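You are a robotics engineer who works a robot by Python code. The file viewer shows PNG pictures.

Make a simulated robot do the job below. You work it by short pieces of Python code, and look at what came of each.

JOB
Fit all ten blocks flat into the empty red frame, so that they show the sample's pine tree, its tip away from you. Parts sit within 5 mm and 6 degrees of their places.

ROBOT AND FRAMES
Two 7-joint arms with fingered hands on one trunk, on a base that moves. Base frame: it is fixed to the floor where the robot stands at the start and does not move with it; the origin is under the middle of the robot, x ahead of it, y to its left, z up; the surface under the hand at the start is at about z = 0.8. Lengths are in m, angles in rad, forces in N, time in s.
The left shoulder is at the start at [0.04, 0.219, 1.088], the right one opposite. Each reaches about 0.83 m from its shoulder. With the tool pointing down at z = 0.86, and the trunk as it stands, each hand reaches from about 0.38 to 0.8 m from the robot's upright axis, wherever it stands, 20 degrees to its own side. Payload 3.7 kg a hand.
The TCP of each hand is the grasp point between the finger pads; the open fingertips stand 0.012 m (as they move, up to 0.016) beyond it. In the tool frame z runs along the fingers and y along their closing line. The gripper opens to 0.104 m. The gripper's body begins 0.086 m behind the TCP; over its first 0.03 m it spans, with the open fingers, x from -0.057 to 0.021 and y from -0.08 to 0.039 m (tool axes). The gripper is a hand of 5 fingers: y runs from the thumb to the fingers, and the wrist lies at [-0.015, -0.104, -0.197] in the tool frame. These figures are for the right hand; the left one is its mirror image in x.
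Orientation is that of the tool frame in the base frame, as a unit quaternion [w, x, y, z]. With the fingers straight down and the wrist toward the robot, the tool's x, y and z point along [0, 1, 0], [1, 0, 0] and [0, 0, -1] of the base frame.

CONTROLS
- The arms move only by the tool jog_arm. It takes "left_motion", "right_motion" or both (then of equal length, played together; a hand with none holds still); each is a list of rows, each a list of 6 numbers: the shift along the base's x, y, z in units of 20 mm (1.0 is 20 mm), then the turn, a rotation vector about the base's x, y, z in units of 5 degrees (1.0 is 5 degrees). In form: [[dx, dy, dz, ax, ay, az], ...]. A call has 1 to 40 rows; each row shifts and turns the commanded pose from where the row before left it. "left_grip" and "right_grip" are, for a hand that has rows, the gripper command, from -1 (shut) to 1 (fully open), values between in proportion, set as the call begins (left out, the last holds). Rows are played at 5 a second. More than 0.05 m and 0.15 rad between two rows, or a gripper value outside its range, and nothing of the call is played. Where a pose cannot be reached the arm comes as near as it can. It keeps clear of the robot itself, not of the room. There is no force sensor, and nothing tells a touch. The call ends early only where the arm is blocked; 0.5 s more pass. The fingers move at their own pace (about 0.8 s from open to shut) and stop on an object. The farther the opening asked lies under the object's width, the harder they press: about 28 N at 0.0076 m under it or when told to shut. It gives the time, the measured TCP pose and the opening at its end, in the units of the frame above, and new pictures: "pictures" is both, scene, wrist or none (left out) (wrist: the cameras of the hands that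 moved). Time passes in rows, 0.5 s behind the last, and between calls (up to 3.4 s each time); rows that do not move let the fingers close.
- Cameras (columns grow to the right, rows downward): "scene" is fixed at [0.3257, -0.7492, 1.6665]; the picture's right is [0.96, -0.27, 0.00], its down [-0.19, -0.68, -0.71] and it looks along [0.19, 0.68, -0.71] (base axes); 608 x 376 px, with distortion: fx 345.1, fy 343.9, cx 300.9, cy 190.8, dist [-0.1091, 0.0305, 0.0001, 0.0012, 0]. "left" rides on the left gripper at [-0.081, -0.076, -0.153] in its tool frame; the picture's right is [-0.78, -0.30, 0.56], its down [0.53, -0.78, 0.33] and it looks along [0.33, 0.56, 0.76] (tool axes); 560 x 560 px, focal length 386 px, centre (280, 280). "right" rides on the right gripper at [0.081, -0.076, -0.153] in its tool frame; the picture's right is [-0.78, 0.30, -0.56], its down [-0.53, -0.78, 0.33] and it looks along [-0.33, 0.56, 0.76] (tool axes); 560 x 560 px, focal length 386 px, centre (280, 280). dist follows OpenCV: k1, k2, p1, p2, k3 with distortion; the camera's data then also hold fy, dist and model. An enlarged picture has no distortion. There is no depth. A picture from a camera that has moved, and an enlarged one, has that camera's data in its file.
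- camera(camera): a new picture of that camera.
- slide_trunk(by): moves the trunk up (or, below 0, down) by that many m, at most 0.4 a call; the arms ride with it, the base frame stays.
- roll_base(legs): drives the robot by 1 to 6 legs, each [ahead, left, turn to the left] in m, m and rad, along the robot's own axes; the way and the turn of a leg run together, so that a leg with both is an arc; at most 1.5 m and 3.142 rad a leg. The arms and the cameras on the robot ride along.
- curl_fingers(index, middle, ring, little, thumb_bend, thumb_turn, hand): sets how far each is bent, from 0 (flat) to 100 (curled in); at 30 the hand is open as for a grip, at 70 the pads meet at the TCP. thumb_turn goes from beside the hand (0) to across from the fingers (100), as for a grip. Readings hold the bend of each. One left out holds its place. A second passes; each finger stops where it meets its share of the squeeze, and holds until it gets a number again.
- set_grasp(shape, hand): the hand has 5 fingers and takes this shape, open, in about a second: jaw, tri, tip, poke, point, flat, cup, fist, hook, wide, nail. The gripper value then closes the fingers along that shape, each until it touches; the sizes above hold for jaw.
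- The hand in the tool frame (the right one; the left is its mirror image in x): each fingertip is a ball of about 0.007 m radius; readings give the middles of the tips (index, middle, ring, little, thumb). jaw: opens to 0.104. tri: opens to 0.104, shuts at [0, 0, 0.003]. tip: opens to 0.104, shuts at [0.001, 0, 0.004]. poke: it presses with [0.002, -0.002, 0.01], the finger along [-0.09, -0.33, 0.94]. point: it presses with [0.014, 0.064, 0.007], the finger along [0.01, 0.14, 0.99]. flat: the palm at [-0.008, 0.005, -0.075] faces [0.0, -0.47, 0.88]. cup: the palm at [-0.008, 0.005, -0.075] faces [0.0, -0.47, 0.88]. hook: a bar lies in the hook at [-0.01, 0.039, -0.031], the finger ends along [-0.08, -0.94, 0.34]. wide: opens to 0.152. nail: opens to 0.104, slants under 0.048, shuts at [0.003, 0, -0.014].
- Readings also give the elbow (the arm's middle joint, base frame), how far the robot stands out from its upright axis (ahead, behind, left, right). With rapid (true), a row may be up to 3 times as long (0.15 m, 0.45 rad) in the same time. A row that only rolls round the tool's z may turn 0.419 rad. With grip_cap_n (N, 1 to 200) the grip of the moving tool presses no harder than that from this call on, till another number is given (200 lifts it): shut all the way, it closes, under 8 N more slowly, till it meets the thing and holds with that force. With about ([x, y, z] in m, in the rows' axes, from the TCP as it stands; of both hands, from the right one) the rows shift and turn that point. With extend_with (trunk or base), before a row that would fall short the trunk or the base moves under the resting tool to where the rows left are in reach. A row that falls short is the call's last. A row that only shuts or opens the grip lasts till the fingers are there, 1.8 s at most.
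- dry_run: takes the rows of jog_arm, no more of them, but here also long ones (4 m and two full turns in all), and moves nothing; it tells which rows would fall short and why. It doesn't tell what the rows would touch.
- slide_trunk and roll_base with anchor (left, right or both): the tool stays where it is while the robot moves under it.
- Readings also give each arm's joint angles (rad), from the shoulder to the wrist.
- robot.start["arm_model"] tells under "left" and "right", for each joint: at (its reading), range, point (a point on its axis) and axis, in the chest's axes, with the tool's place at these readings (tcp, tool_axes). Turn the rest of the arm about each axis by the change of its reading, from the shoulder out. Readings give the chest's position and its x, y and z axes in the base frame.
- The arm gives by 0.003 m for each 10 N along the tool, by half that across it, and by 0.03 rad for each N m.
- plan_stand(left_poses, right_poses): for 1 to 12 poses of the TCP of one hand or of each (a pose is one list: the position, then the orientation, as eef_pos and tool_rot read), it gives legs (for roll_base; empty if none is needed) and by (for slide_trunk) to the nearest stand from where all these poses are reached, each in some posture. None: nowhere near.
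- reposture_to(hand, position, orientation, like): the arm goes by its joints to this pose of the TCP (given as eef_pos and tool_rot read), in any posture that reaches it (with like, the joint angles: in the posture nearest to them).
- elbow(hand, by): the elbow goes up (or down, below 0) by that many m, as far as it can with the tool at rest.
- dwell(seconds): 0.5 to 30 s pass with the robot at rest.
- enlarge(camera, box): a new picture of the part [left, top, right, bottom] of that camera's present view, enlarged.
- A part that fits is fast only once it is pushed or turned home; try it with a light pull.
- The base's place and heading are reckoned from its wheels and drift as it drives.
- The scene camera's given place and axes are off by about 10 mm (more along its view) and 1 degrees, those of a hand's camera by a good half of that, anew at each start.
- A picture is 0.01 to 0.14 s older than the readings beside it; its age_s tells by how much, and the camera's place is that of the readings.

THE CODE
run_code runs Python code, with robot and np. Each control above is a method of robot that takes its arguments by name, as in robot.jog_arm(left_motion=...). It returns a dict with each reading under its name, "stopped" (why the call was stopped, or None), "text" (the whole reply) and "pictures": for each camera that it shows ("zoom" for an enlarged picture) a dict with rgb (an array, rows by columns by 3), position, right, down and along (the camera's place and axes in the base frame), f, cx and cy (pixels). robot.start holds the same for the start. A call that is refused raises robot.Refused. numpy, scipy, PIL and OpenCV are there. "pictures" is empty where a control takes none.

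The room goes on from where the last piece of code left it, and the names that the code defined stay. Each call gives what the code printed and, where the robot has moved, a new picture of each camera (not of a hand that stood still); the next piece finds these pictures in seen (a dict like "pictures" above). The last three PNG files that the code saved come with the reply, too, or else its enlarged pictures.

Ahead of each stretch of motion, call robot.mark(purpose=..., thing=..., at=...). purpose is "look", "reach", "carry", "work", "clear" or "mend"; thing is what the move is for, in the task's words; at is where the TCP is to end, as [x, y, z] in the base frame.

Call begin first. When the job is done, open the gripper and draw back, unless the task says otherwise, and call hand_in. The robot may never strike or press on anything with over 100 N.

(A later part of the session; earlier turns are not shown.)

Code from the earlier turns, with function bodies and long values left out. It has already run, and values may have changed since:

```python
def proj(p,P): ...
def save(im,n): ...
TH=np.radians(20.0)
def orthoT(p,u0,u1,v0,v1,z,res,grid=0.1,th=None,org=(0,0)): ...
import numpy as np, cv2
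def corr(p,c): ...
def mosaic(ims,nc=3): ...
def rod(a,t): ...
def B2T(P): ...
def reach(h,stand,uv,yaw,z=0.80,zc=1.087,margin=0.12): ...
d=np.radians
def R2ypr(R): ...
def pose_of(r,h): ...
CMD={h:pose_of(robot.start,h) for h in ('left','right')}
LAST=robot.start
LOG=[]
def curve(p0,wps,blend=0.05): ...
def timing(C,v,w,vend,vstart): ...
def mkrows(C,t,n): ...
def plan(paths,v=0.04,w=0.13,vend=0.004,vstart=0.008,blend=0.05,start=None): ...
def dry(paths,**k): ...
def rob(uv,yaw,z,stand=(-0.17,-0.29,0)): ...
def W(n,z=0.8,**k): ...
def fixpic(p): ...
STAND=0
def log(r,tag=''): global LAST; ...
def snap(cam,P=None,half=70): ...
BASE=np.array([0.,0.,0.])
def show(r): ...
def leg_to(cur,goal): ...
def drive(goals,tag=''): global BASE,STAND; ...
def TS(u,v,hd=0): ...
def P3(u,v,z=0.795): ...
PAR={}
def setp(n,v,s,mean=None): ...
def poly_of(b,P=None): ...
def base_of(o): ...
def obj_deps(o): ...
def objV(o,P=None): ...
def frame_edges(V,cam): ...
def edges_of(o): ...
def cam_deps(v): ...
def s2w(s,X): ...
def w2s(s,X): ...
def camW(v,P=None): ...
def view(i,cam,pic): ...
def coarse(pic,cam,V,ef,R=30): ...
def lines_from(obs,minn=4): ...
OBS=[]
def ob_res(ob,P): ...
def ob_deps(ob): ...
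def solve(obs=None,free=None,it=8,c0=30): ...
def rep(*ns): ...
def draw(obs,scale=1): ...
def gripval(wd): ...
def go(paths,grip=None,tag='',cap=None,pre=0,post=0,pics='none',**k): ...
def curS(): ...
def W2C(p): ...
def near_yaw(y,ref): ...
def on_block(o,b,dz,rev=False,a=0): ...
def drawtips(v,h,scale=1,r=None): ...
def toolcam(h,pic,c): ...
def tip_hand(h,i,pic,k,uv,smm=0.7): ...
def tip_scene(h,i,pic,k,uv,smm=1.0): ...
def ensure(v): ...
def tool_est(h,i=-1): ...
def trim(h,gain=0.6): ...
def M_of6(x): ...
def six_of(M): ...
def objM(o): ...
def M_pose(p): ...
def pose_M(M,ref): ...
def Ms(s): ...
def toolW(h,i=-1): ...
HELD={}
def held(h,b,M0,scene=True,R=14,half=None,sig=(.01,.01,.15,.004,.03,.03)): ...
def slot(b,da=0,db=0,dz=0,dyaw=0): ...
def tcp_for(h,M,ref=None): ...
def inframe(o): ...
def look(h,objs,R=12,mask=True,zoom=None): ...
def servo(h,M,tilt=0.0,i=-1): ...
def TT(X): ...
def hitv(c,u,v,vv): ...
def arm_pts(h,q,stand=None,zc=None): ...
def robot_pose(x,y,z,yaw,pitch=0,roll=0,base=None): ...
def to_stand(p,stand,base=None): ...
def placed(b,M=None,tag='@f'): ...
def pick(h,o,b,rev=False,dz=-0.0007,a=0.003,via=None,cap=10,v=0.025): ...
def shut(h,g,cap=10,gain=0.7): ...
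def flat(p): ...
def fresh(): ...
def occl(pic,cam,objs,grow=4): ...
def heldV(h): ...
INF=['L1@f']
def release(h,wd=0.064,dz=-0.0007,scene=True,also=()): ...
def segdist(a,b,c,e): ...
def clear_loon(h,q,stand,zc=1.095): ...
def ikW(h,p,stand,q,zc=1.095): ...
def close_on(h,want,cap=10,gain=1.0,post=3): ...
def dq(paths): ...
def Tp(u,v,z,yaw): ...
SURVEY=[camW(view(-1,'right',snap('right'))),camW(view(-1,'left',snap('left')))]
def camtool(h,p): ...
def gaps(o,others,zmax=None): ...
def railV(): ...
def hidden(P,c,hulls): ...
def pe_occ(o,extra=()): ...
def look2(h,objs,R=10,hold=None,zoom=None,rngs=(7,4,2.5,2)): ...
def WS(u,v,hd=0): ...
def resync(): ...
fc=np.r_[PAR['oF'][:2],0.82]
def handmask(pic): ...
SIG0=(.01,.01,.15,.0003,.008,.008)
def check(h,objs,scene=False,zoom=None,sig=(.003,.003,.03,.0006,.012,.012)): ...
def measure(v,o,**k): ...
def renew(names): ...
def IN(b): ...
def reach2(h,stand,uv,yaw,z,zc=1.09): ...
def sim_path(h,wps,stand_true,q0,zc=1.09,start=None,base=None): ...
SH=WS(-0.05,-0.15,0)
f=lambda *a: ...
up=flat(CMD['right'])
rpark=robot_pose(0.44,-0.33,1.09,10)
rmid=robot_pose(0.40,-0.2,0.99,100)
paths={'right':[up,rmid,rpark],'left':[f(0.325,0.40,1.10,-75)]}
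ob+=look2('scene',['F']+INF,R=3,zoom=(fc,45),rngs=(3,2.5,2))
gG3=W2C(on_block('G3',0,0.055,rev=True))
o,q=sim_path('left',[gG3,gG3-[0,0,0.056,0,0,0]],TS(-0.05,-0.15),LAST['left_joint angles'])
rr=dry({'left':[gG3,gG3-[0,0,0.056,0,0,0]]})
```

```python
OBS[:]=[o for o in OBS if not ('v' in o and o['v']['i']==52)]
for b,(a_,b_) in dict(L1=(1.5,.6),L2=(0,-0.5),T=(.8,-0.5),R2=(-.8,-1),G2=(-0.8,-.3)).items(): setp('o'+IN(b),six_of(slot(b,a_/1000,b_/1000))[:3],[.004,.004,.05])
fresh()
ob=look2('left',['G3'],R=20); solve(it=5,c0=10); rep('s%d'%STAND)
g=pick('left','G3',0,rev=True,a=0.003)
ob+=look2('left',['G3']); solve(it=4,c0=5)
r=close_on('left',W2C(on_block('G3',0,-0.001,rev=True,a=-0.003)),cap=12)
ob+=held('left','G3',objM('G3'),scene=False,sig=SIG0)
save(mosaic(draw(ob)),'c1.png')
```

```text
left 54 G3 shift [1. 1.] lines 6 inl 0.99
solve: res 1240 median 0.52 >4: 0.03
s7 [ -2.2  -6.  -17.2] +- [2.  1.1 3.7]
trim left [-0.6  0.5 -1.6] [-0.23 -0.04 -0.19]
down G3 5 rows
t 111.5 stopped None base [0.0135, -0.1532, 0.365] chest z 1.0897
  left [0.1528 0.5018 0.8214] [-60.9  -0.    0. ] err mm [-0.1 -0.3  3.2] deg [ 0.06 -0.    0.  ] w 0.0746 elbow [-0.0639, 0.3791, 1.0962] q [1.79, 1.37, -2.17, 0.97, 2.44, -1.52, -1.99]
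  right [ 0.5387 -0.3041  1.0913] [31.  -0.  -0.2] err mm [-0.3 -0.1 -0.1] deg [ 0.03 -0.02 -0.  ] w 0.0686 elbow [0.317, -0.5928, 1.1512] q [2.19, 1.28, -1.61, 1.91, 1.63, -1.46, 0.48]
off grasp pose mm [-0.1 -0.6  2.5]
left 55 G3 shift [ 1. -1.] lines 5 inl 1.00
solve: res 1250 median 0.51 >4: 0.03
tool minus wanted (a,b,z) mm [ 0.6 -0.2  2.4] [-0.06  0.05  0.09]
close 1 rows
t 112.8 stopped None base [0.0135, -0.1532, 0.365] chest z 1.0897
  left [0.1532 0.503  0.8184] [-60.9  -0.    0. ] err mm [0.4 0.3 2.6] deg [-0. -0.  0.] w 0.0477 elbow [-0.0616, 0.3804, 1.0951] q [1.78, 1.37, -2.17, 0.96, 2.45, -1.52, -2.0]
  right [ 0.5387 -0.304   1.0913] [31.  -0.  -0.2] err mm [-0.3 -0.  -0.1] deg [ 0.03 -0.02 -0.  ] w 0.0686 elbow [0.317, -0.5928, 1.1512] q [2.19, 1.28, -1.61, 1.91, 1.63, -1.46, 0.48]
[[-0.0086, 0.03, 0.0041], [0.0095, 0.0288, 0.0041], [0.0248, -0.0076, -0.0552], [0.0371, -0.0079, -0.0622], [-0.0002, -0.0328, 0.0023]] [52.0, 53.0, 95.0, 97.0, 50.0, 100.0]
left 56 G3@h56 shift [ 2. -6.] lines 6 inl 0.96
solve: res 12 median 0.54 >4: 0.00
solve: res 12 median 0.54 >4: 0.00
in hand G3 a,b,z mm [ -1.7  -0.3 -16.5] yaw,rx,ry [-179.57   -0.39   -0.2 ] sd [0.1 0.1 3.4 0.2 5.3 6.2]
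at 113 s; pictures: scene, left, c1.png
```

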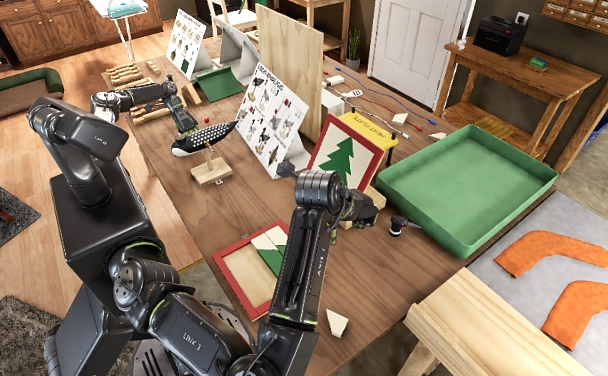

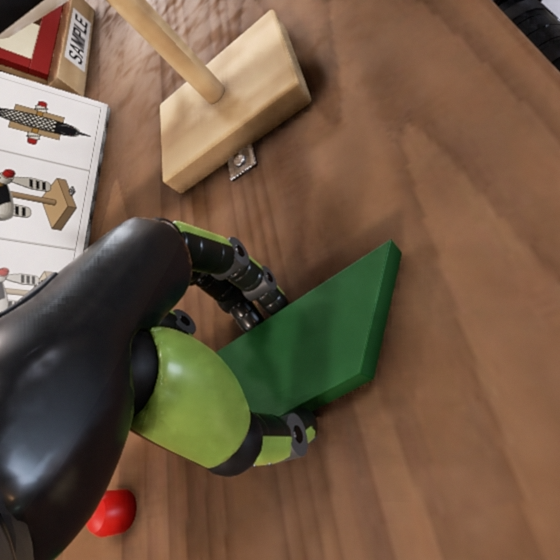

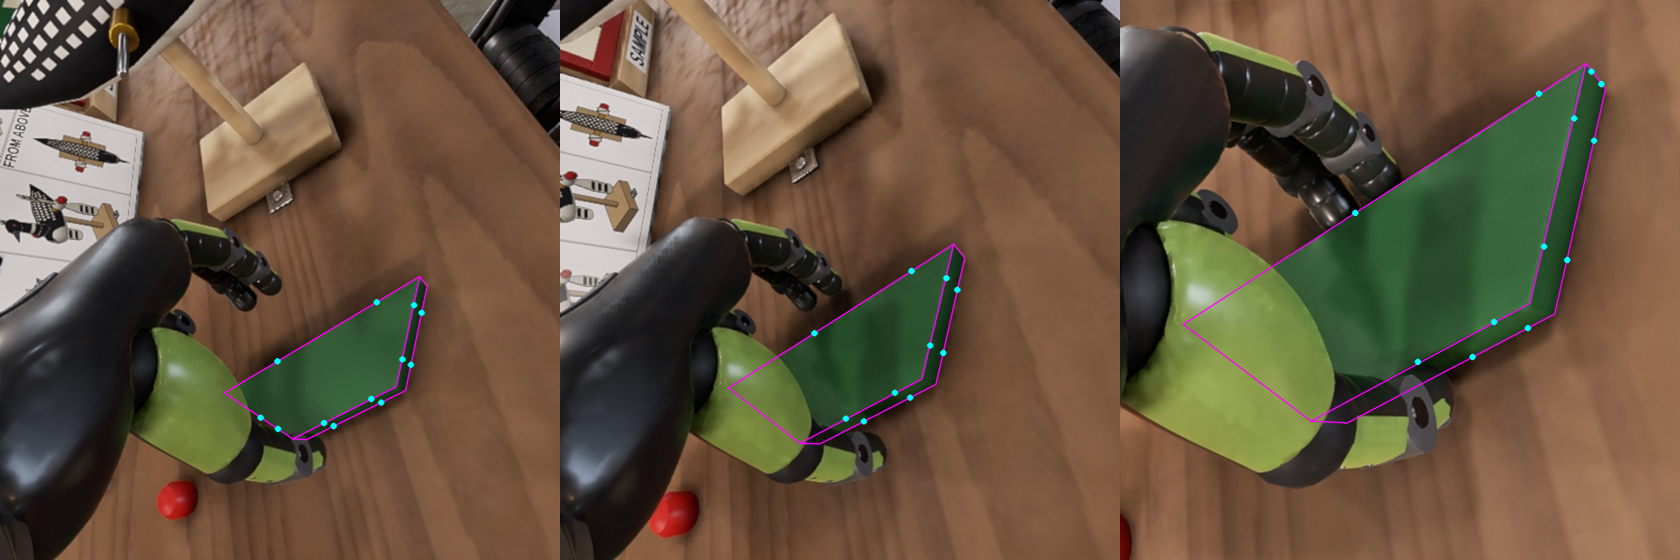

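```python
def TpC(u,v,z,yaw,pitch=0,roll=0): p=W2C(Tp(u,v,z,yaw)); p[4]=d(pitch); p[5]=d(roll); return p
g=flat(tcp_for('left',slot('G3',-0.022,0,0.024),ref=d(-160))); ab=g.copy(); ab[2]=0.885
up=flat(CMD['left']); up[2]=0.94
wp1=[up,TpC(0.32,0.39,1.10,-78,22),TpC(0.31,0.0,1.10,-88,22)]
wp2=[TpC(0.27,-0.2,0.95,-128,8),ab,g]
o,q=sim_path('left',wp1+wp2,TS(-0.05,-0.15),LAST['left_joint angles']); print(o.min(0).round(3),o[:,-1].max().round(4),q.round(2))
t=dq({'left':wp1+wp2+[g-[0,0,0.024,0,0,0]]*2}); print(t)
if 'every row' in t and o[:,:4].min()>0.025:
    robot.mark(purpose='carry',thing='wide green trapezoid for the lowest tier',at=[float(g[0]),float(g[1]),0.827])
    r=go({'left':wp1},tag='G3 over the loon',vend=0.02); print(clear_loon('left',r['left_joint angles'],TS(-0.05,-0.15)))
    o,q=sim_path('left',wp2,TS(-0.05,-0.15),LAST['left_joint angles']); print(o.min(0).round(3),o[:,-1].max().round(4),q.round(2))
    t=dq({'left':wp2+[g-[0,0,0.024,0,0,0]]*2}); print(t)
    if 'every row' in t and o[:,:4].min()>0.04:
        r=go({'left':wp2},tag='G3 down to frame',vstart=0.02); print(clear_loon('left',r['left_joint angles'],TS(-0.05,-0.15)))
```

```text
[0.103 0.119 0.038 0.144 0.   ] 0.013 [ 1.77 -0.27 -1.95  1.28  2.55 -1.37 -1.88]
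left hand would fall short: row 8, 9 (row 8: joint 3, 6 at its end (1 is at the shoulder); short by 0.011 m and 0.035 rad; another posture of the arm reaches the last pose; with extend_with the robot looks for a place from which the rows are in reach) left
at 113 s; pictures: scene
```

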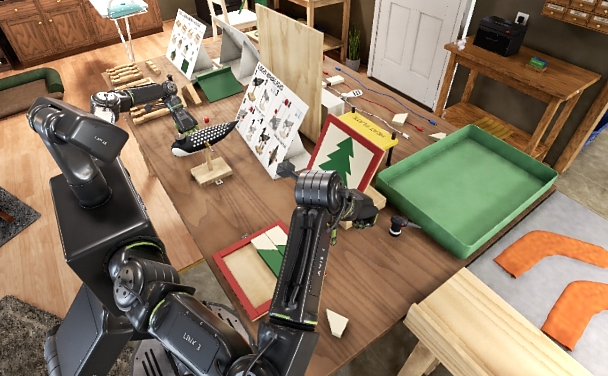

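```python
res=[]
for y1,p1,r1 in [(-70,0,15),(-70,0,-15),(-55,0,0),(-55,10,15),(-55,10,-15),(-70,10,20),(-70,10,-20)]:
    w1=[up,TpC(0.32,0.39,1.105,y1,p1,r1),TpC(0.31,0.0,1.105,y1-15,p1,r1)]
    C=curve(CMD['left'],w1+wp2)[::8]; q=np.array(LAST['left_joint angles']); q6=[]
    for p in C: q,e,_=ikW('left',p,BASE,q,1.09); q6.append(q[5])
    print(y1,p1,r1,'min q6 %.2f'%min(q6),dq({'left':w1+wp2+[g-[0,0,0.024,0,0,0]]*2})[:90])
```

```text
-70 0 15 min q6 -1.84 every row is in reach left 
-70 0 -15 min q6 -1.96 left hand would fall short: row 8, 9 (row 8: joint 3, 6 at its end (1 is at the shoulder);
-55 0 0 min q6 -1.87 every row is in reach left 
-55 10 15 min q6 -1.78 every row is in reach left 
-55 10 -15 min q6 -1.96 every row is in reach left 
-70 10 20 min q6 -1.81 every row is in reach left 
-70 10 -20 min q6 -1.96 left hand would fall short: row 7, 8, 9 (row 7: joint 3, 6 at its end (1 is at the shoulde
at 113 s; pictures: scene
```

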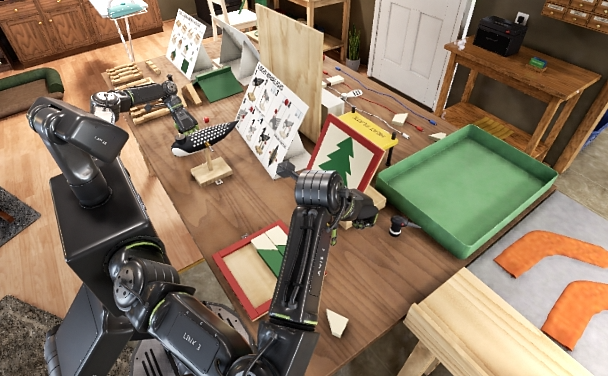

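```python
wp1=[up,TpC(0.32,0.39,1.11,-70,0,15),TpC(0.31,0.0,1.11,-85,0,15)]
wp2=[TpC(0.27,-0.2,0.95,-128,0,5),ab,g]
robot.mark(purpose='carry',thing='wide green trapezoid for the lowest tier',at=[float(g[0]),float(g[1]),0.827])
r=go({'left':wp1},tag='G3 over the loon',vend=0.02); print(clear_loon('left',r['left_joint angles'],TS(-0.05,-0.15)))
o,q=sim_path('left',wp2,TS(-0.05,-0.15),LAST['left_joint angles']); print(o.min(0).round(3),o[:,-1].max().round(4),q.round(2))
t=dq({'left':wp2+[g-[0,0,0.024,0,0,0]]*2}); print(t)
if 'every row' in t and o[:,:4].min()>0.04 and not r['stopped']:
    r=go({'left':wp2},tag='G3 down to frame',vstart=0.02); print(clear_loon('left',r['left_joint angles'],TS(-0.05,-0.15)))
```

```text
G3 over the loon 19 rows
t 117.6 stopped None base [0.0135, -0.1532, 0.365] chest z 1.0928
  left [0.2918 0.118  1.1117] [-64.   -0.1  15. ] err mm [-0.3  0.9  1.7] deg [-0.06 -0.08 -0.  ] w 0.0426 elbow [-0.0064, 0.3605, 1.2086] q [2.31, 1.08, -1.67, 2.07, 2.22, -1.19, -0.5]
  right [ 0.5391 -0.3063  1.0904] [31. -0.  0.] err mm [ 0.1 -2.3 -1. ] deg [0.03 0.03 0.16] w 0.0686 elbow [0.3141, -0.5956, 1.1611] q [2.18, 1.29, -1.61, 1.92, 1.62, -1.45, 0.48]
([np.float64(0.163), np.float64(0.179), np.float64(0.128), np.float64(0.208)], array([0.11, 0.34, 1.21]))
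[0.063 0.08  0.127 0.185 0.   ] 0.0001 [ 1.59 -0.22 -1.72  1.28  2.28 -1.51 -1.73]
every row is in reach left 
G3 down to frame 18 rows
t 121.6 stopped None base [0.0135, -0.1532, 0.365] chest z 1.0841
  left [ 0.3291 -0.1823  0.8518] [-1.594e+02 -2.000e-01  1.000e-01] err mm [0.7 0.7 1.4] deg [ 0.18 -0.22  0.12] w 0.0425 elbow [0.2898, 0.101, 1.0676] q [1.52, -0.19, -1.62, 1.3, 2.17, -1.57, -1.67]
  right [ 0.5396 -0.3068  1.09  ] [31. -0.  0.] err mm [ 0.6 -2.8 -1.4] deg [0.03 0.03 0.16] w 0.0686 elbow [0.3193, -0.5895, 1.1491] q [2.19, 1.27, -1.59, 1.91, 1.64, -1.47, 0.48]
([np.float64(0.102), np.float64(0.107), np.float64(0.349), np.float64(0.276)], array([ 0.3 , -0.01,  1.08]))
at 122 s; pictures: scene, left
```

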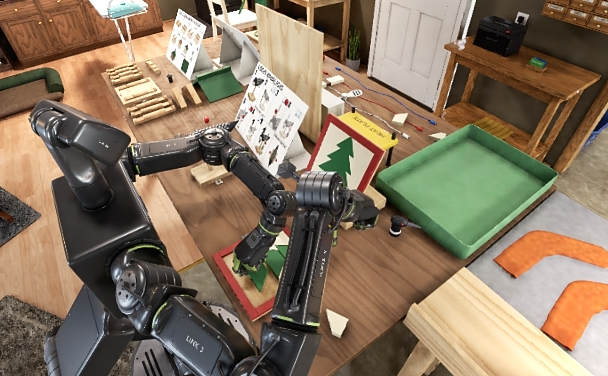

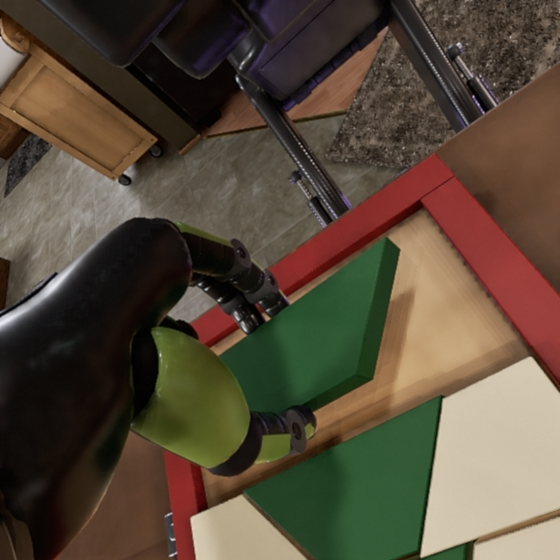

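```python
fresh()
ob=look2('left',['F'],hold='left',R=8); solve(it=4,c0=6)
ob+=look2('left',[IN('L2'),IN('G2'),IN('R2')],hold='left',R=4,rngs=(4,3,2)); solve(it=4,c0=6)
ob+=held('left','G3',toolW('left')@HELD['left'][1],scene=False,sig=(.003,.003,.03,.0006,.012,.012),R=5)
for k in INF+[HELD['left'][2]]: inframe(k)
save(mosaic(draw(ob,1.3)),'c1.png')
w2=servo('left',slot('G3',-0.0235,0.0,0.0005)); w1=w2+[0,0,0.006,0,0,0]
print(w2-CMD['left'])
```

```text
left 59 F shift [-3.  0.] lines 7 inl 0.92
solve: res 1276 median 0.51 >4: 0.03
left 59 L2@f1 shift [0. 1.] lines 4 inl 1.00
left 59 G2@f shift [ 1. -2.] lines 3 inl 1.00
left 59 R2@f1 shift [-1.  2.] lines 3 inl 1.00
solve: res 1296 median 0.51 >4: 0.03
left 59 G3@h59 shift [-3.  0.] lines 6 inl 0.94
solve: res 12 median 0.63 >4: 0.00
solve: res 12 median 0.63 >4: 0.00
in hand G3 a,b,z mm [ -2.5  -0.9 -16.4] yaw,rx,ry [-178.95    2.43   -1.37] sd [0.2 0.1 4.6 0.4 7.4 7.9]
L1@f1 off centred place: da 1.4 db 0.7 dz 0.0 mm, yaw 0.00, tilt 0.00 0.00
L2@f1 off centred place: da 0.1 db -0.1 dz 0.0 mm, yaw 0.76, tilt 0.00 0.00
T@f1 off centred place: da 0.7 db -0.4 dz 0.0 mm, yaw 0.00, tilt 0.00 0.00
R2@f1 off centred place: da 0.4 db -1.1 dz 0.0 mm, yaw -1.21, tilt 0.00 0.00
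G2@f off centred place: da -1.3 db 0.9 dz 0.0 mm, yaw 0.44, tilt 0.00 0.00
G3@h59 off centred place: da -17.8 db 1.2 dz 25.9 mm, yaw 0.94, tilt 2.24 -1.52
[-0.00495479 -0.00309736 -0.02537029 -0.01636464 -0.          0.        ]
at 122 s; pictures: c1.png
```

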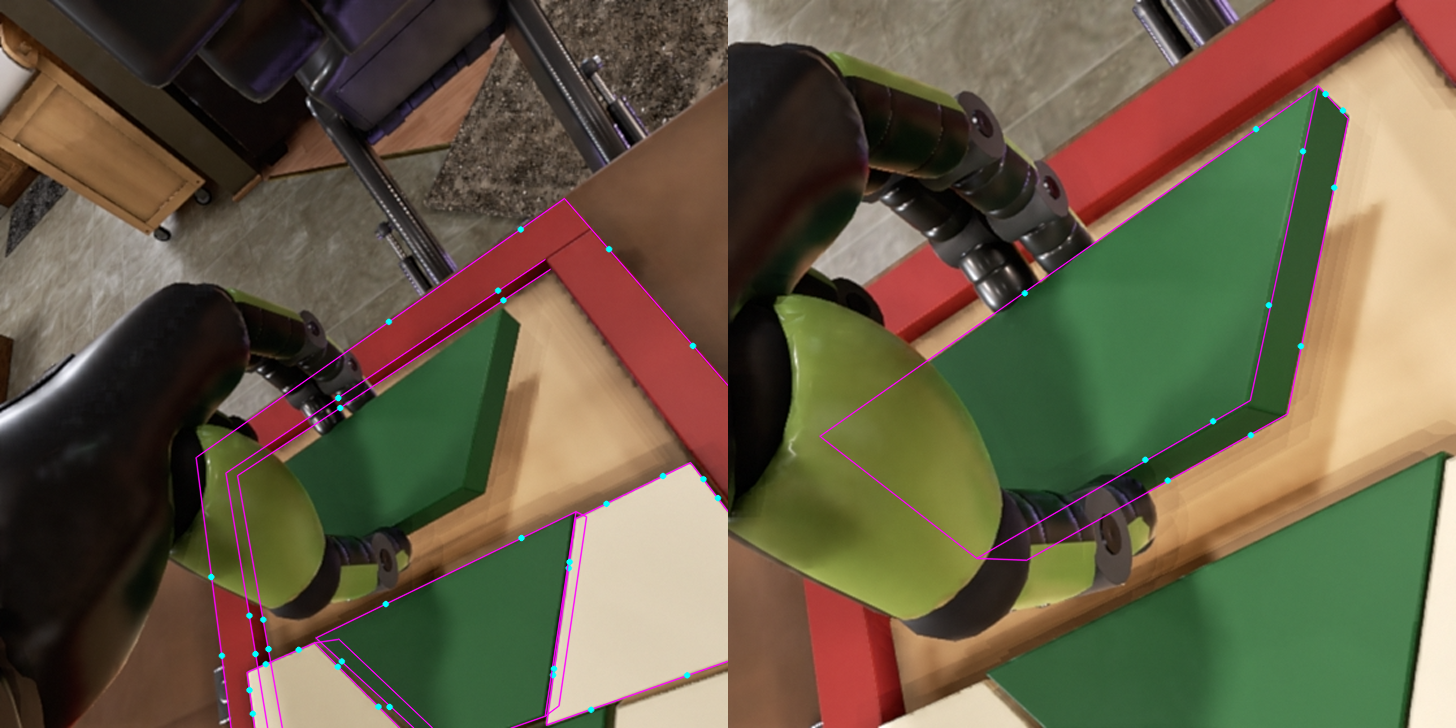

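```python
w2=servo('left',slot('G3',-0.0232,0.0,0.0005,d(0.3))); w1=w2+[0,0,0.010,0,0,0]
r=go({'left':[w1,w2]},tag='lower G3',v=0.009,vend=0.002,vstart=0.004,blend=0.004,post=1)
ob=look2('left',['F'],hold='left',R=6); solve(it=4,c0=6)
ob+=held('left','G3',toolW('left')@HELD['left'][1],scene=False,sig=(.003,.003,.03,.0004,.008,.008),R=4); inframe(HELD['left'][2])
x=inframe(HELD['left'][2])
if x[3]<0.003:
    robot.mark(purpose='clear',thing='wide green trapezoid in the frame',at=[float(x) for x in CMD['left'][:3]+[0,0,0.06]])
    ob=release('left',wd=0.057,dz=0.0)
```

```text
lower G3 4 rows
t 122.8 stopped None base [0.0135, -0.1532, 0.365] chest z 1.0896
  left [ 0.3235 -0.185   0.8264] [-159.8   -0.2    0.3] err mm [-0.2  1.   1.3] deg [ 0.41 -0.2   0.28] w 0.043 elbow [0.286, 0.0962, 1.042] q [1.42, -0.2, -1.6, 1.3, 2.07, -1.58, -1.66]
  right [ 0.5408 -0.3072  1.0899] [31. -0.  0.] err mm [ 1.8 -3.2 -1.5] deg [0.03 0.03 0.16] w 0.0686 elbow [0.32, -0.5938, 1.1507] q [2.18, 1.28, -1.6, 1.92, 1.63, -1.46, 0.49]
left 60 F shift [ 1. -1.] lines 7 inl 0.99
solve: res 1322 median 0.51 >4: 0.03
left 60 G3@h60 shift [2. 0.] lines 6 inl 0.86
solve: res 12 median 0.56 >4: 0.00
solve: res 12 median 0.56 >4: 0.00
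in hand G3 a,b,z mm [ -2.4  -0.4 -17. ] yaw,rx,ry [-178.9     1.52   -1.3 ] sd [0.1 0.1 3.5 0.3 5.4 6.1]
G3@h60 off centred place: da -24.4 db -0.6 dz 1.2 mm, yaw 0.55, tilt 1.30 -1.38
G3@h60 off centred place: da -24.4 db -0.6 dz 1.2 mm, yaw 0.55, tilt 1.30 -1.38
release G3 1 rows
t 124.3 stopped None base [0.0135, -0.1532, 0.365] chest z 1.0896
  left [ 0.3238 -0.1851  0.8263] [-1.599e+02 -1.000e-01  2.000e-01] err mm [0.1 0.9 1.2] deg [ 0.31 -0.13  0.19] w 0.0574 elbow [0.2855, 0.0963, 1.0437] q [1.42, -0.2, -1.6, 1.3, 2.07, -1.58, -1.66]
  right [ 0.5407 -0.3072  1.09  ] [31. -0.  0.] err mm [ 1.7 -3.2 -1.4] deg [0.03 0.03 0.16] w 0.0686 elbow [0.32, -0.5938, 1.1507] q [2.18, 1.28, -1.6, 1.92, 1.63, -1.46, 0.49]
left 61 F shift [ 1. -1.] lines 7 inl 0.97
left 61 G3@f shift [2. 0.] lines 6 inl 0.97
solve: res 1360 median 0.50 >4: 0.03
L1@f1 off centred place: da 1.5 db 0.7 dz 0.0 mm, yaw 0.01, tilt 0.00 0.00
L2@f1 off centred place: da 0.1 db -0.1 dz 0.0 mm, yaw 0.75, tilt 0.00 0.00
T@f1 off centred place: da 0.8 db -0.4 dz 0.0 mm, yaw 0.01, tilt 0.00 0.00
R2@f1 off centred place: da 0.4 db -1.1 dz 0.0 mm, yaw -1.23, tilt 0.00 0.00
G2@f off centred place: da -1.3 db 0.9 dz 0.0 mm, yaw 0.43, tilt 0.00 0.00
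G3@f off centred place: da -24.1 db -0.6 dz 0.0 mm, yaw 0.00, tilt 0.00 0.00
at 124 s; pictures: scene, left, c1.png
```

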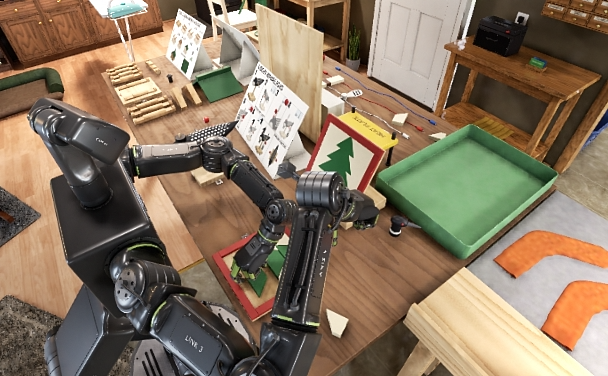

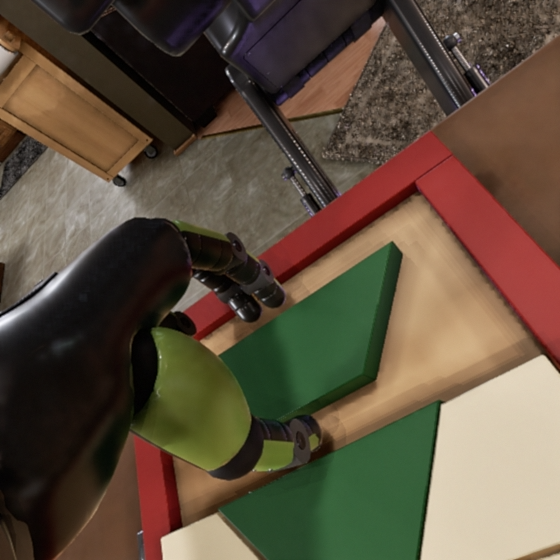

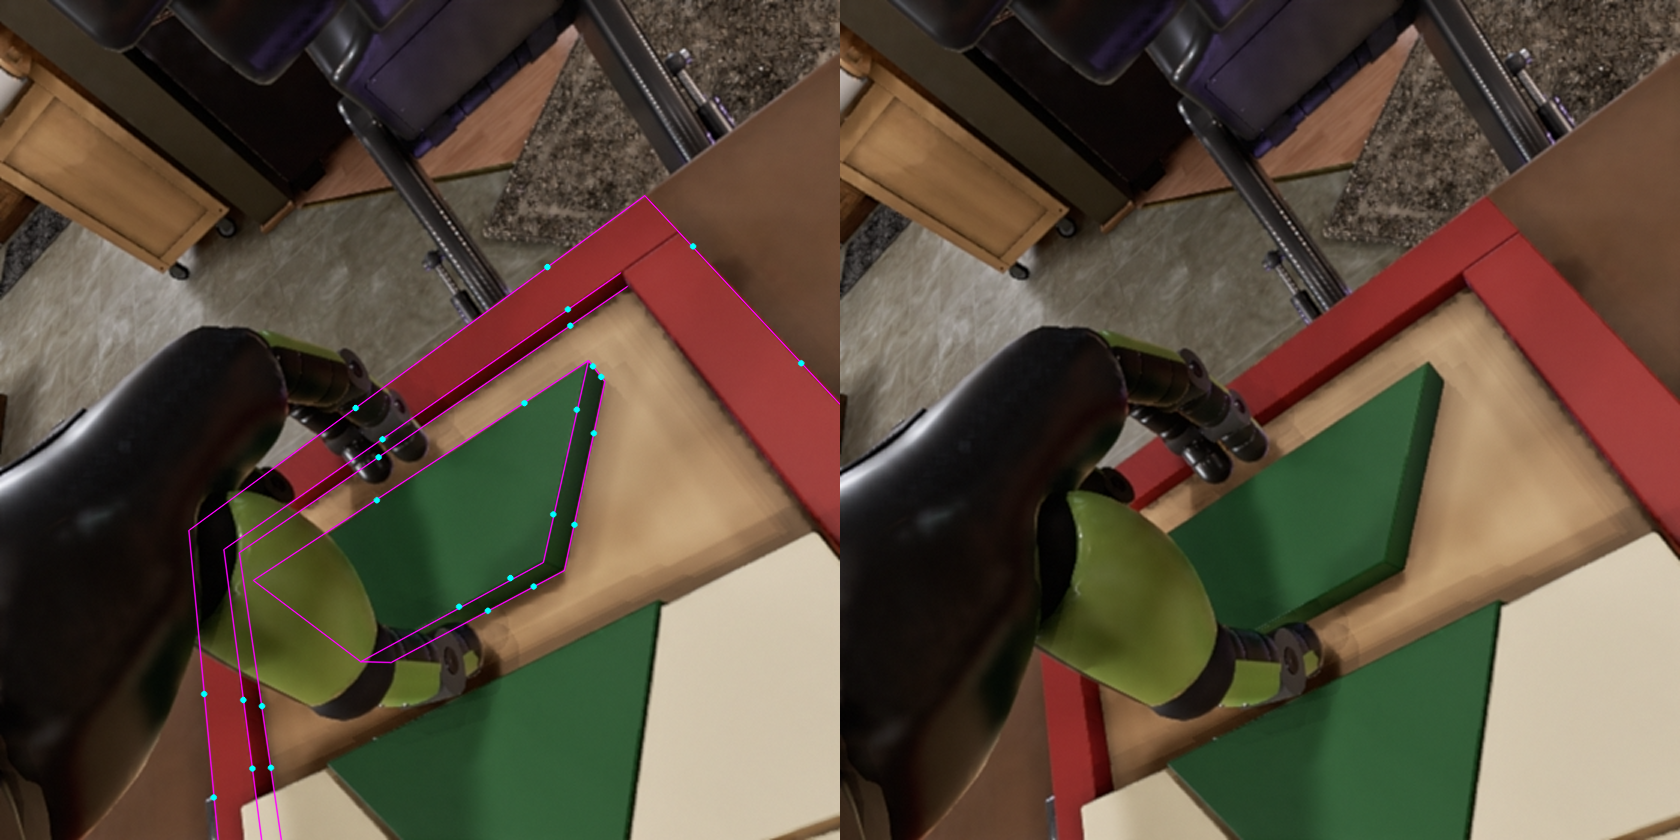

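```python
print([(i,e['tag'],[k for k in e['pics'] if k!='scene']) for i,e in enumerate(LOG) if any(k!='scene' for k in e['pics'])])
def cv_(i,h): return camW(view(i,h,LOG[i]['pics'][h][0]))
fl=lambda c,a=(-2.2,3.2,-4.2,4.6): orthoT(c,*a,0,0.01,0.5)
ims=[fl(SURVEY[0]),fl(cv_(32,'right')),fl(cv_(52,'right')),fl(cv_(1,'right')),fl(cv_(61,'left')),fl(cv_(43,'left'))]
save(mosaic(ims[:4],2),'c1.png'); save(mosaic(ims[4:],2),'c2.png')
```

```text
[(0, 'start', ['right', 'left']), (1, 'standA', ['left', 'right']), (3, 'pre L1', ['left', 'right']), (4, 'down L1', ['left']), (5, 'close L1', ['left']), (6, 'carry L1', ['left']), (7, 'lower L1', ['left']), (8, 'release L1', ['left']), (10, 'hands for M', ['right', 'left']), (11, 'stand M', ['right', 'left']), (12, 'down L2', ['right']), (13, 'close', ['right']), (15, 'fresh', ['right']), (16, 'lower L2', ['right']), (17, 'release L2', ['right']), (18, 'right up', ['right']), (21, 'fresh', ['left', 'right']), (22, 'down T', ['left']), (23, 'close', ['left']), (25, 'fresh', ['right', 'left']), (26, 'down R2', ['right']), (27, 'close', ['right']), (28, 'carry pose', ['right', 'left']), (30, 'fresh', ['right', 'left']), (32, 'fresh', ['left', 'right']), (34, 'fresh', ['left']), (35, 'lower T', ['left']), (36, 'release T', ['left', 'right']), (38, 'fresh', ['left', 'right']), (39, 'lower R2', ['right']), (40, 'release R2', ['right']), (43, 'fresh', ['left', 'right']), (44, 'down G2', ['right']), (45, 'close', ['right']), (47, 'fresh', ['right']), (48, 'lower G2', ['right']), (49, 'release G2', ['right']), (52, 'fresh', ['left', 'right']), (54, 'fresh', ['left']), (55, 'down G3', ['left']), (56, 'close', ['left']), (59, 'fresh', ['left']), (60, 'lower G3', ['left']), (61, 'release G3', ['left'])]
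at 124 s; pictures: c1.png, c2.png
```

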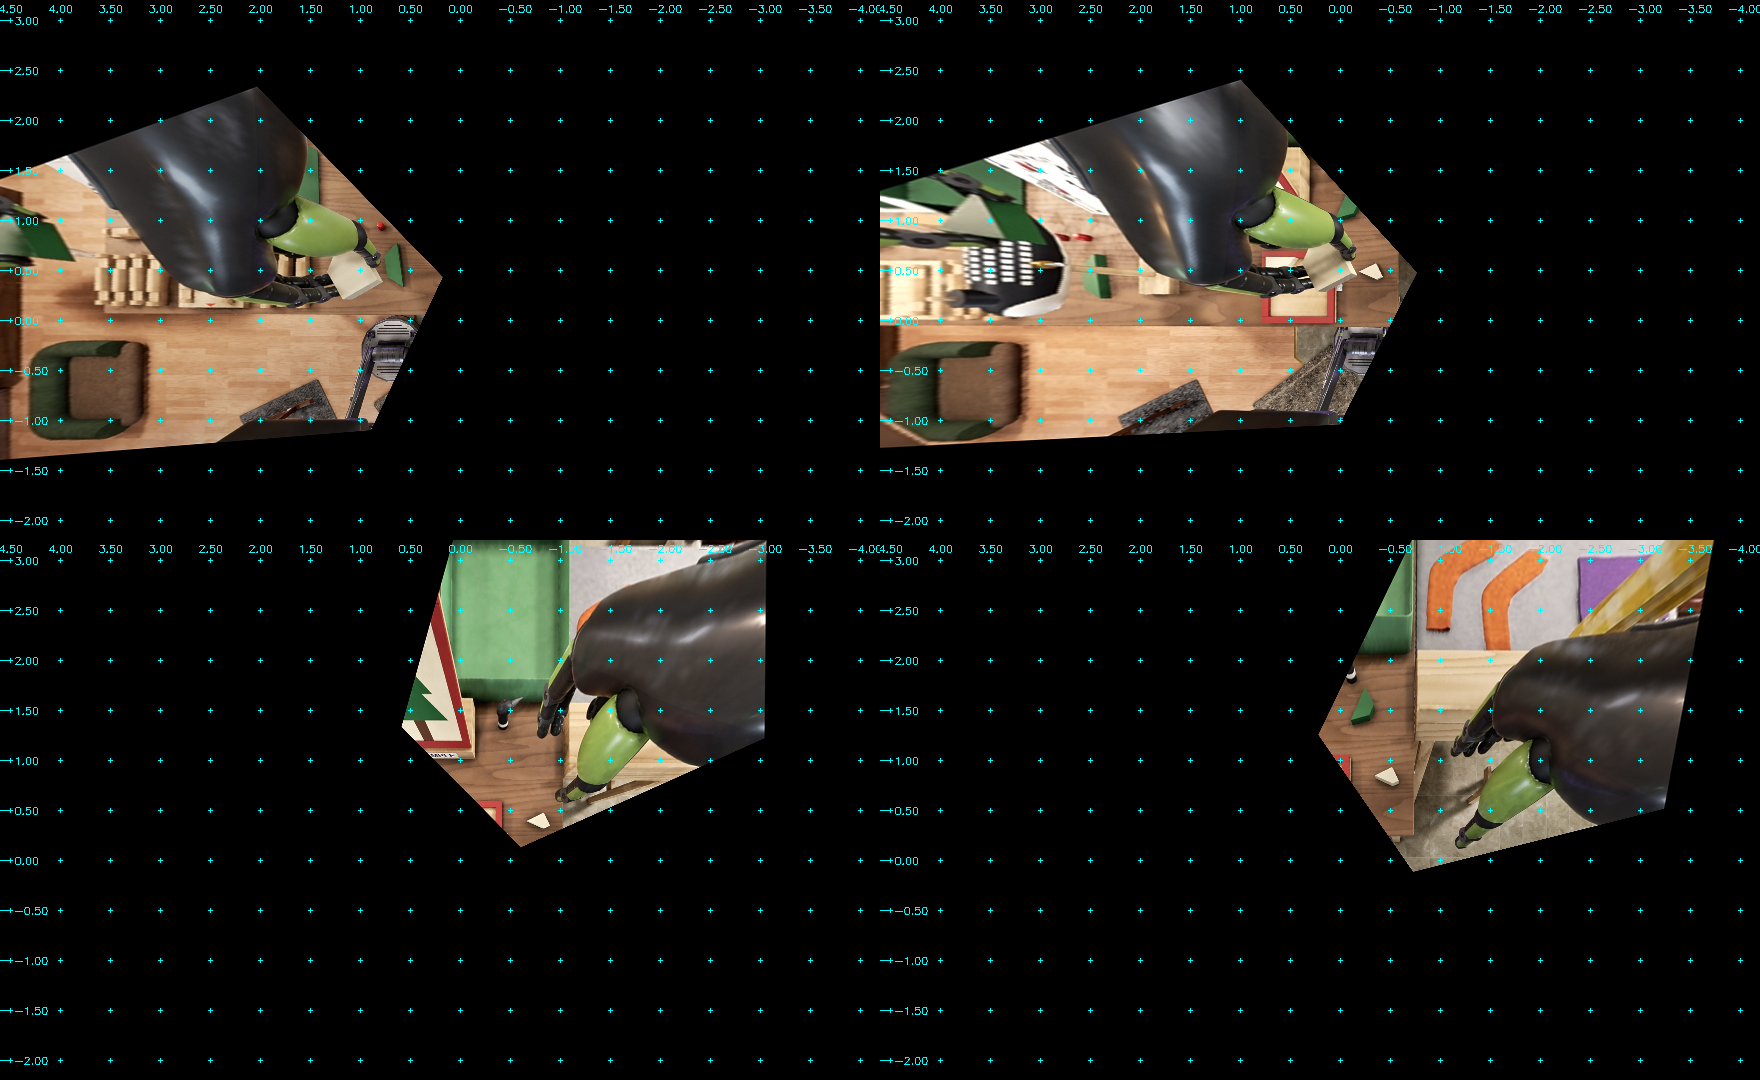

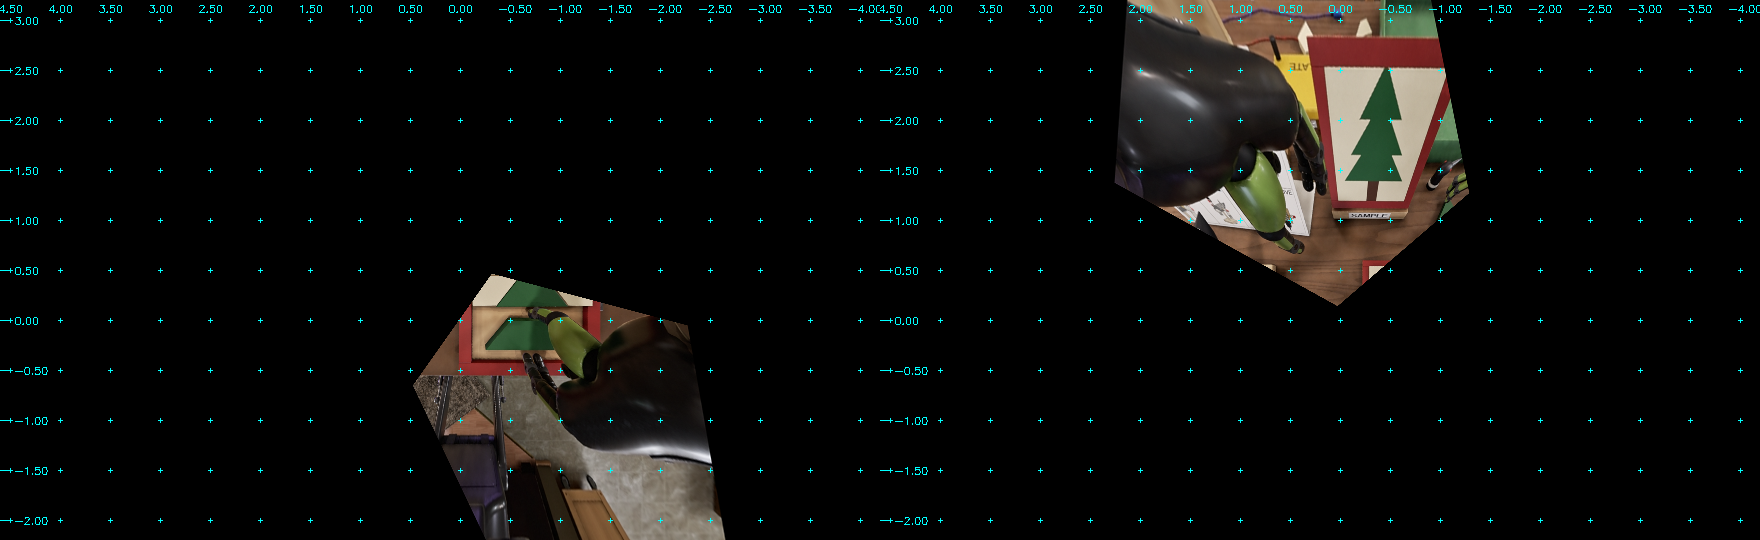

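```python
fresh(); Sc=camW(view(-1,'scene',snap('scene')))
za=corr(snap('scene',P3(1.6,2.4,0.6),50),PAR['cscene']); zb_=corr(snap('scene',P3(0.4,2.3,0.7),45),PAR['cscene'])
save(np.vstack([cv2.resize(z['rgb'],None,fx=1.8,fy=1.8,interpolation=cv2.INTER_CUBIC) for z in (za,zb_)]),'c1.png')
ims=[orthoT(Sc,-0.5,3.0,0.8,4.2,z,0.005,0.5) for z in (0.45,0.8,0.9)]
save(np.hstack(ims),'c2.png')
```

```text
at 124 s; pictures: c1.png
```

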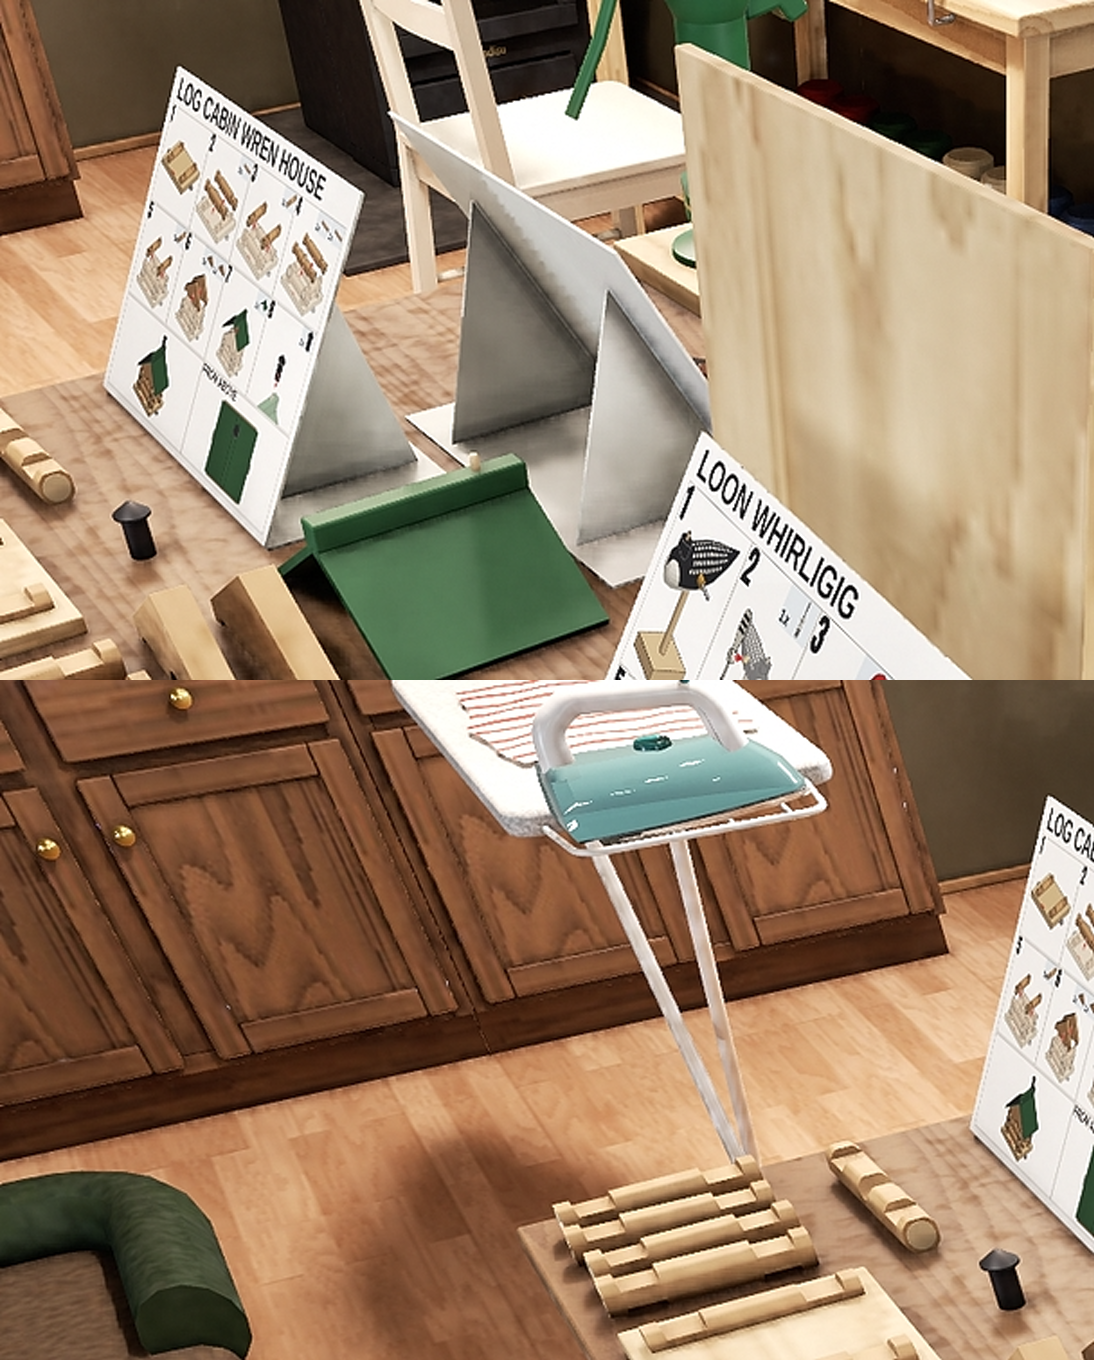

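View /workdir/runs/start0/c2.png

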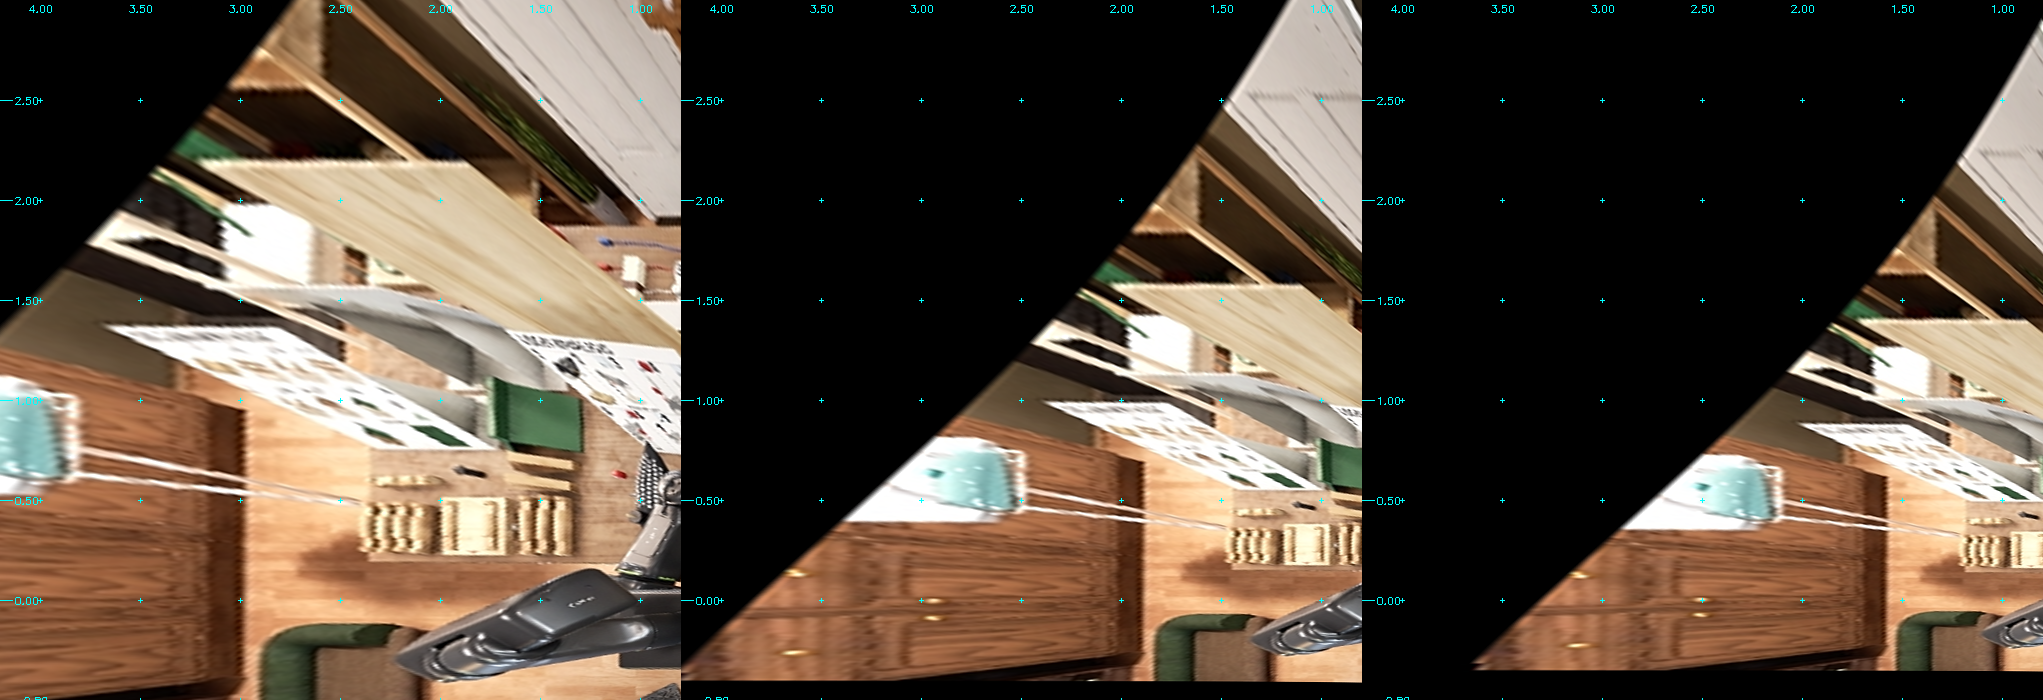

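```python
trim('left'); trim('right')
up=flat(CMD['left']); up[2]+=0.07
lw=[up,TpC(0.30,-0.2,1.0,-95,0,0),robot_pose(0.45,0.08,1.12,-15,15)]
rw=[robot_pose(0.33,-0.48,1.22,-45,35)]
o,q=sim_path('left',lw,TS(-0.05,-0.15),LAST['left_joint angles']); print(o.min(0).round(3),o[:,-1].max().round(4),q.round(2))
paths={'left':lw,'right':rw}
rr=dry(paths)
if 'every row' in rr['text'] and o[:,:4].min()>0.04:
    robot.mark(purpose='look',thing='way round the table to the last three blocks',at=[float(x) for x in rw[0][:3]])
    r=go(paths,tag='look right'); print(clear_loon('left',r['left_joint angles'],TS(-0.05,-0.15)),r['stands out'])
```

```text
trim left [0.1 0.9 1.2] [ 0.31 -0.13  0.19]
trim right [ 1.7 -3.2 -1.4] [0.03 0.03 0.16]
[0.042 0.056 0.193 0.243 0.   ] 0.0001 [ 2.26  0.75 -1.7   2.11  1.47 -1.09  1.03]
28 rows: every row is in reach
left fingertips at the last pose, as now bent (base frame): [[0.441, 0.077, 1.126], [0.44, 0.094, 1.126], [0.382, 0.105, 1.174], [0.378, 0.115, 1.178], [0.371, 0.078, 1.108]]
right fingertips at the last pose, as now bent (base frame): [[0.528, -0.489, 1.24], [0.521, -0.506, 1.24], [0.447, -0.49, 1.262], [0.438, -0.498, 1.266], [0.462, -0.469, 1.193]]
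look right 28 rows
t 131.0 stopped None base [0.0135, -0.1532, 0.365] chest z 1.0877
  left [0.4055 0.0817 1.1208] [ 5.6 14.7  0.3] err mm [ 0.2 -0.5  0.8] deg [-0.32 -0.26  0.34] w 0.0574 elbow [0.0651, 0.3095, 1.2695] q [2.41, 0.71, -1.8, 2.08, 1.44, -1.16, 1.2]
  right [ 0.4925 -0.4825  1.2202] [-24.   35.1   0.2] err mm [-0.6  1.3  0.2] deg [0.13 0.13 0.22] w 0.0686 elbow [0.2692, -0.6273, 1.1256] q [2.41, 1.48, -1.36, 2.24, 0.92, -2.0, 0.94]
([np.float64(0.168), np.float64(0.203), np.float64(0.2), np.float64(0.336)], array([0.16, 0.26, 1.28])) [0.512, 0.388, 0.479, 0.602]
at 131 s; pictures: scene, right, left
```

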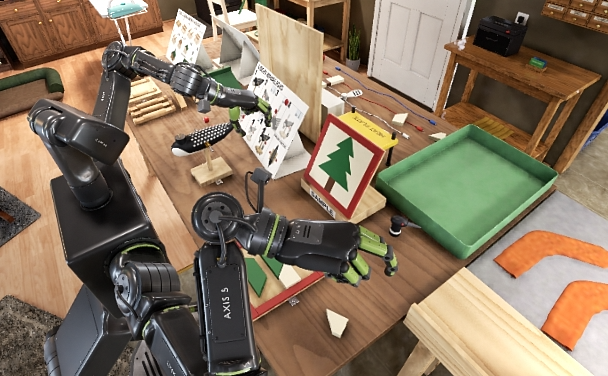

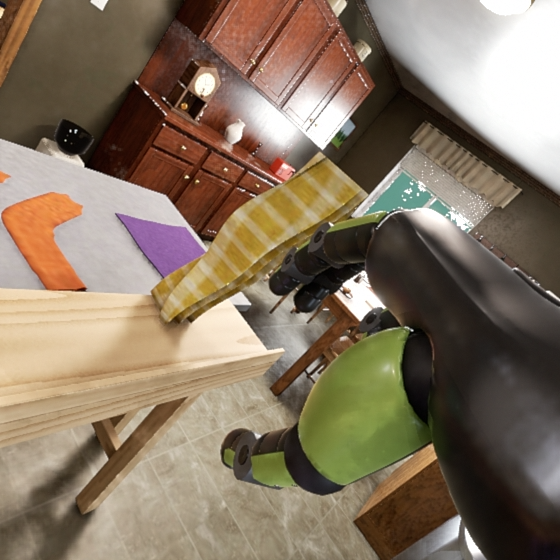

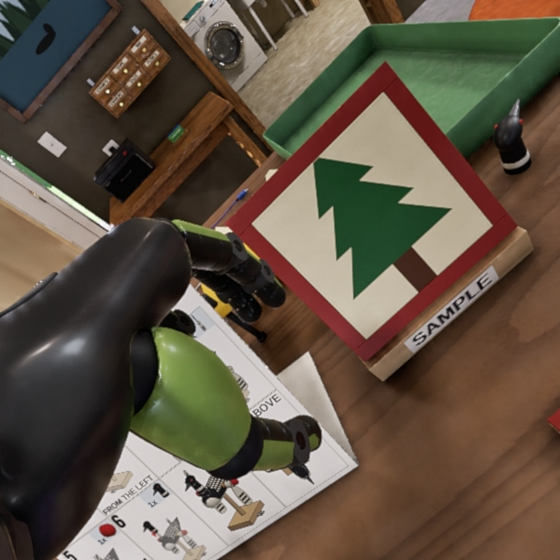

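```python
fresh(); cR=camW(view(-1,'right',snap('right'))); SURVEY.append(cR)
save(orthoT(cR,-1.2,3.0,-5.0,-0.3,0,0.005,0.5),'d1.png')
def upright(c,az,el,f=500,w=1100,h=800):
    """the picture redrawn with a level horizon; az in table axes"""
    a=TH+d(az); al=np.array([np.cos(a)*np.cos(d(el)),np.sin(a)*np.cos(d(el)),np.sin(d(el))]); ri=np.array([np.sin(a),-np.cos(a),0]); dn=np.cross(al,ri)
    U,V=np.meshgrid(np.arange(w)-w/2,np.arange(h)-h/2); D=al+(U/f)[...,None]*ri+(V/f)[...,None]*dn
    uv=proj(c,c['position']+D).astype(np.float32); uv[D@c['along']<=0.05]=-10
    return dict(rgb=cv2.remap(c['rgb'],uv[...,0],uv[...,1],cv2.INTER_CUBIC),position=c['position'],along=al,right=ri,down=dn,f=f,cx=w/2,cy=h/2)
u1=upright(cR,-65,-20,600,1200,1000); save(u1['rgb'],'d2.png')
```

```text
at 131 s; pictures: d1.png, d2.png
```

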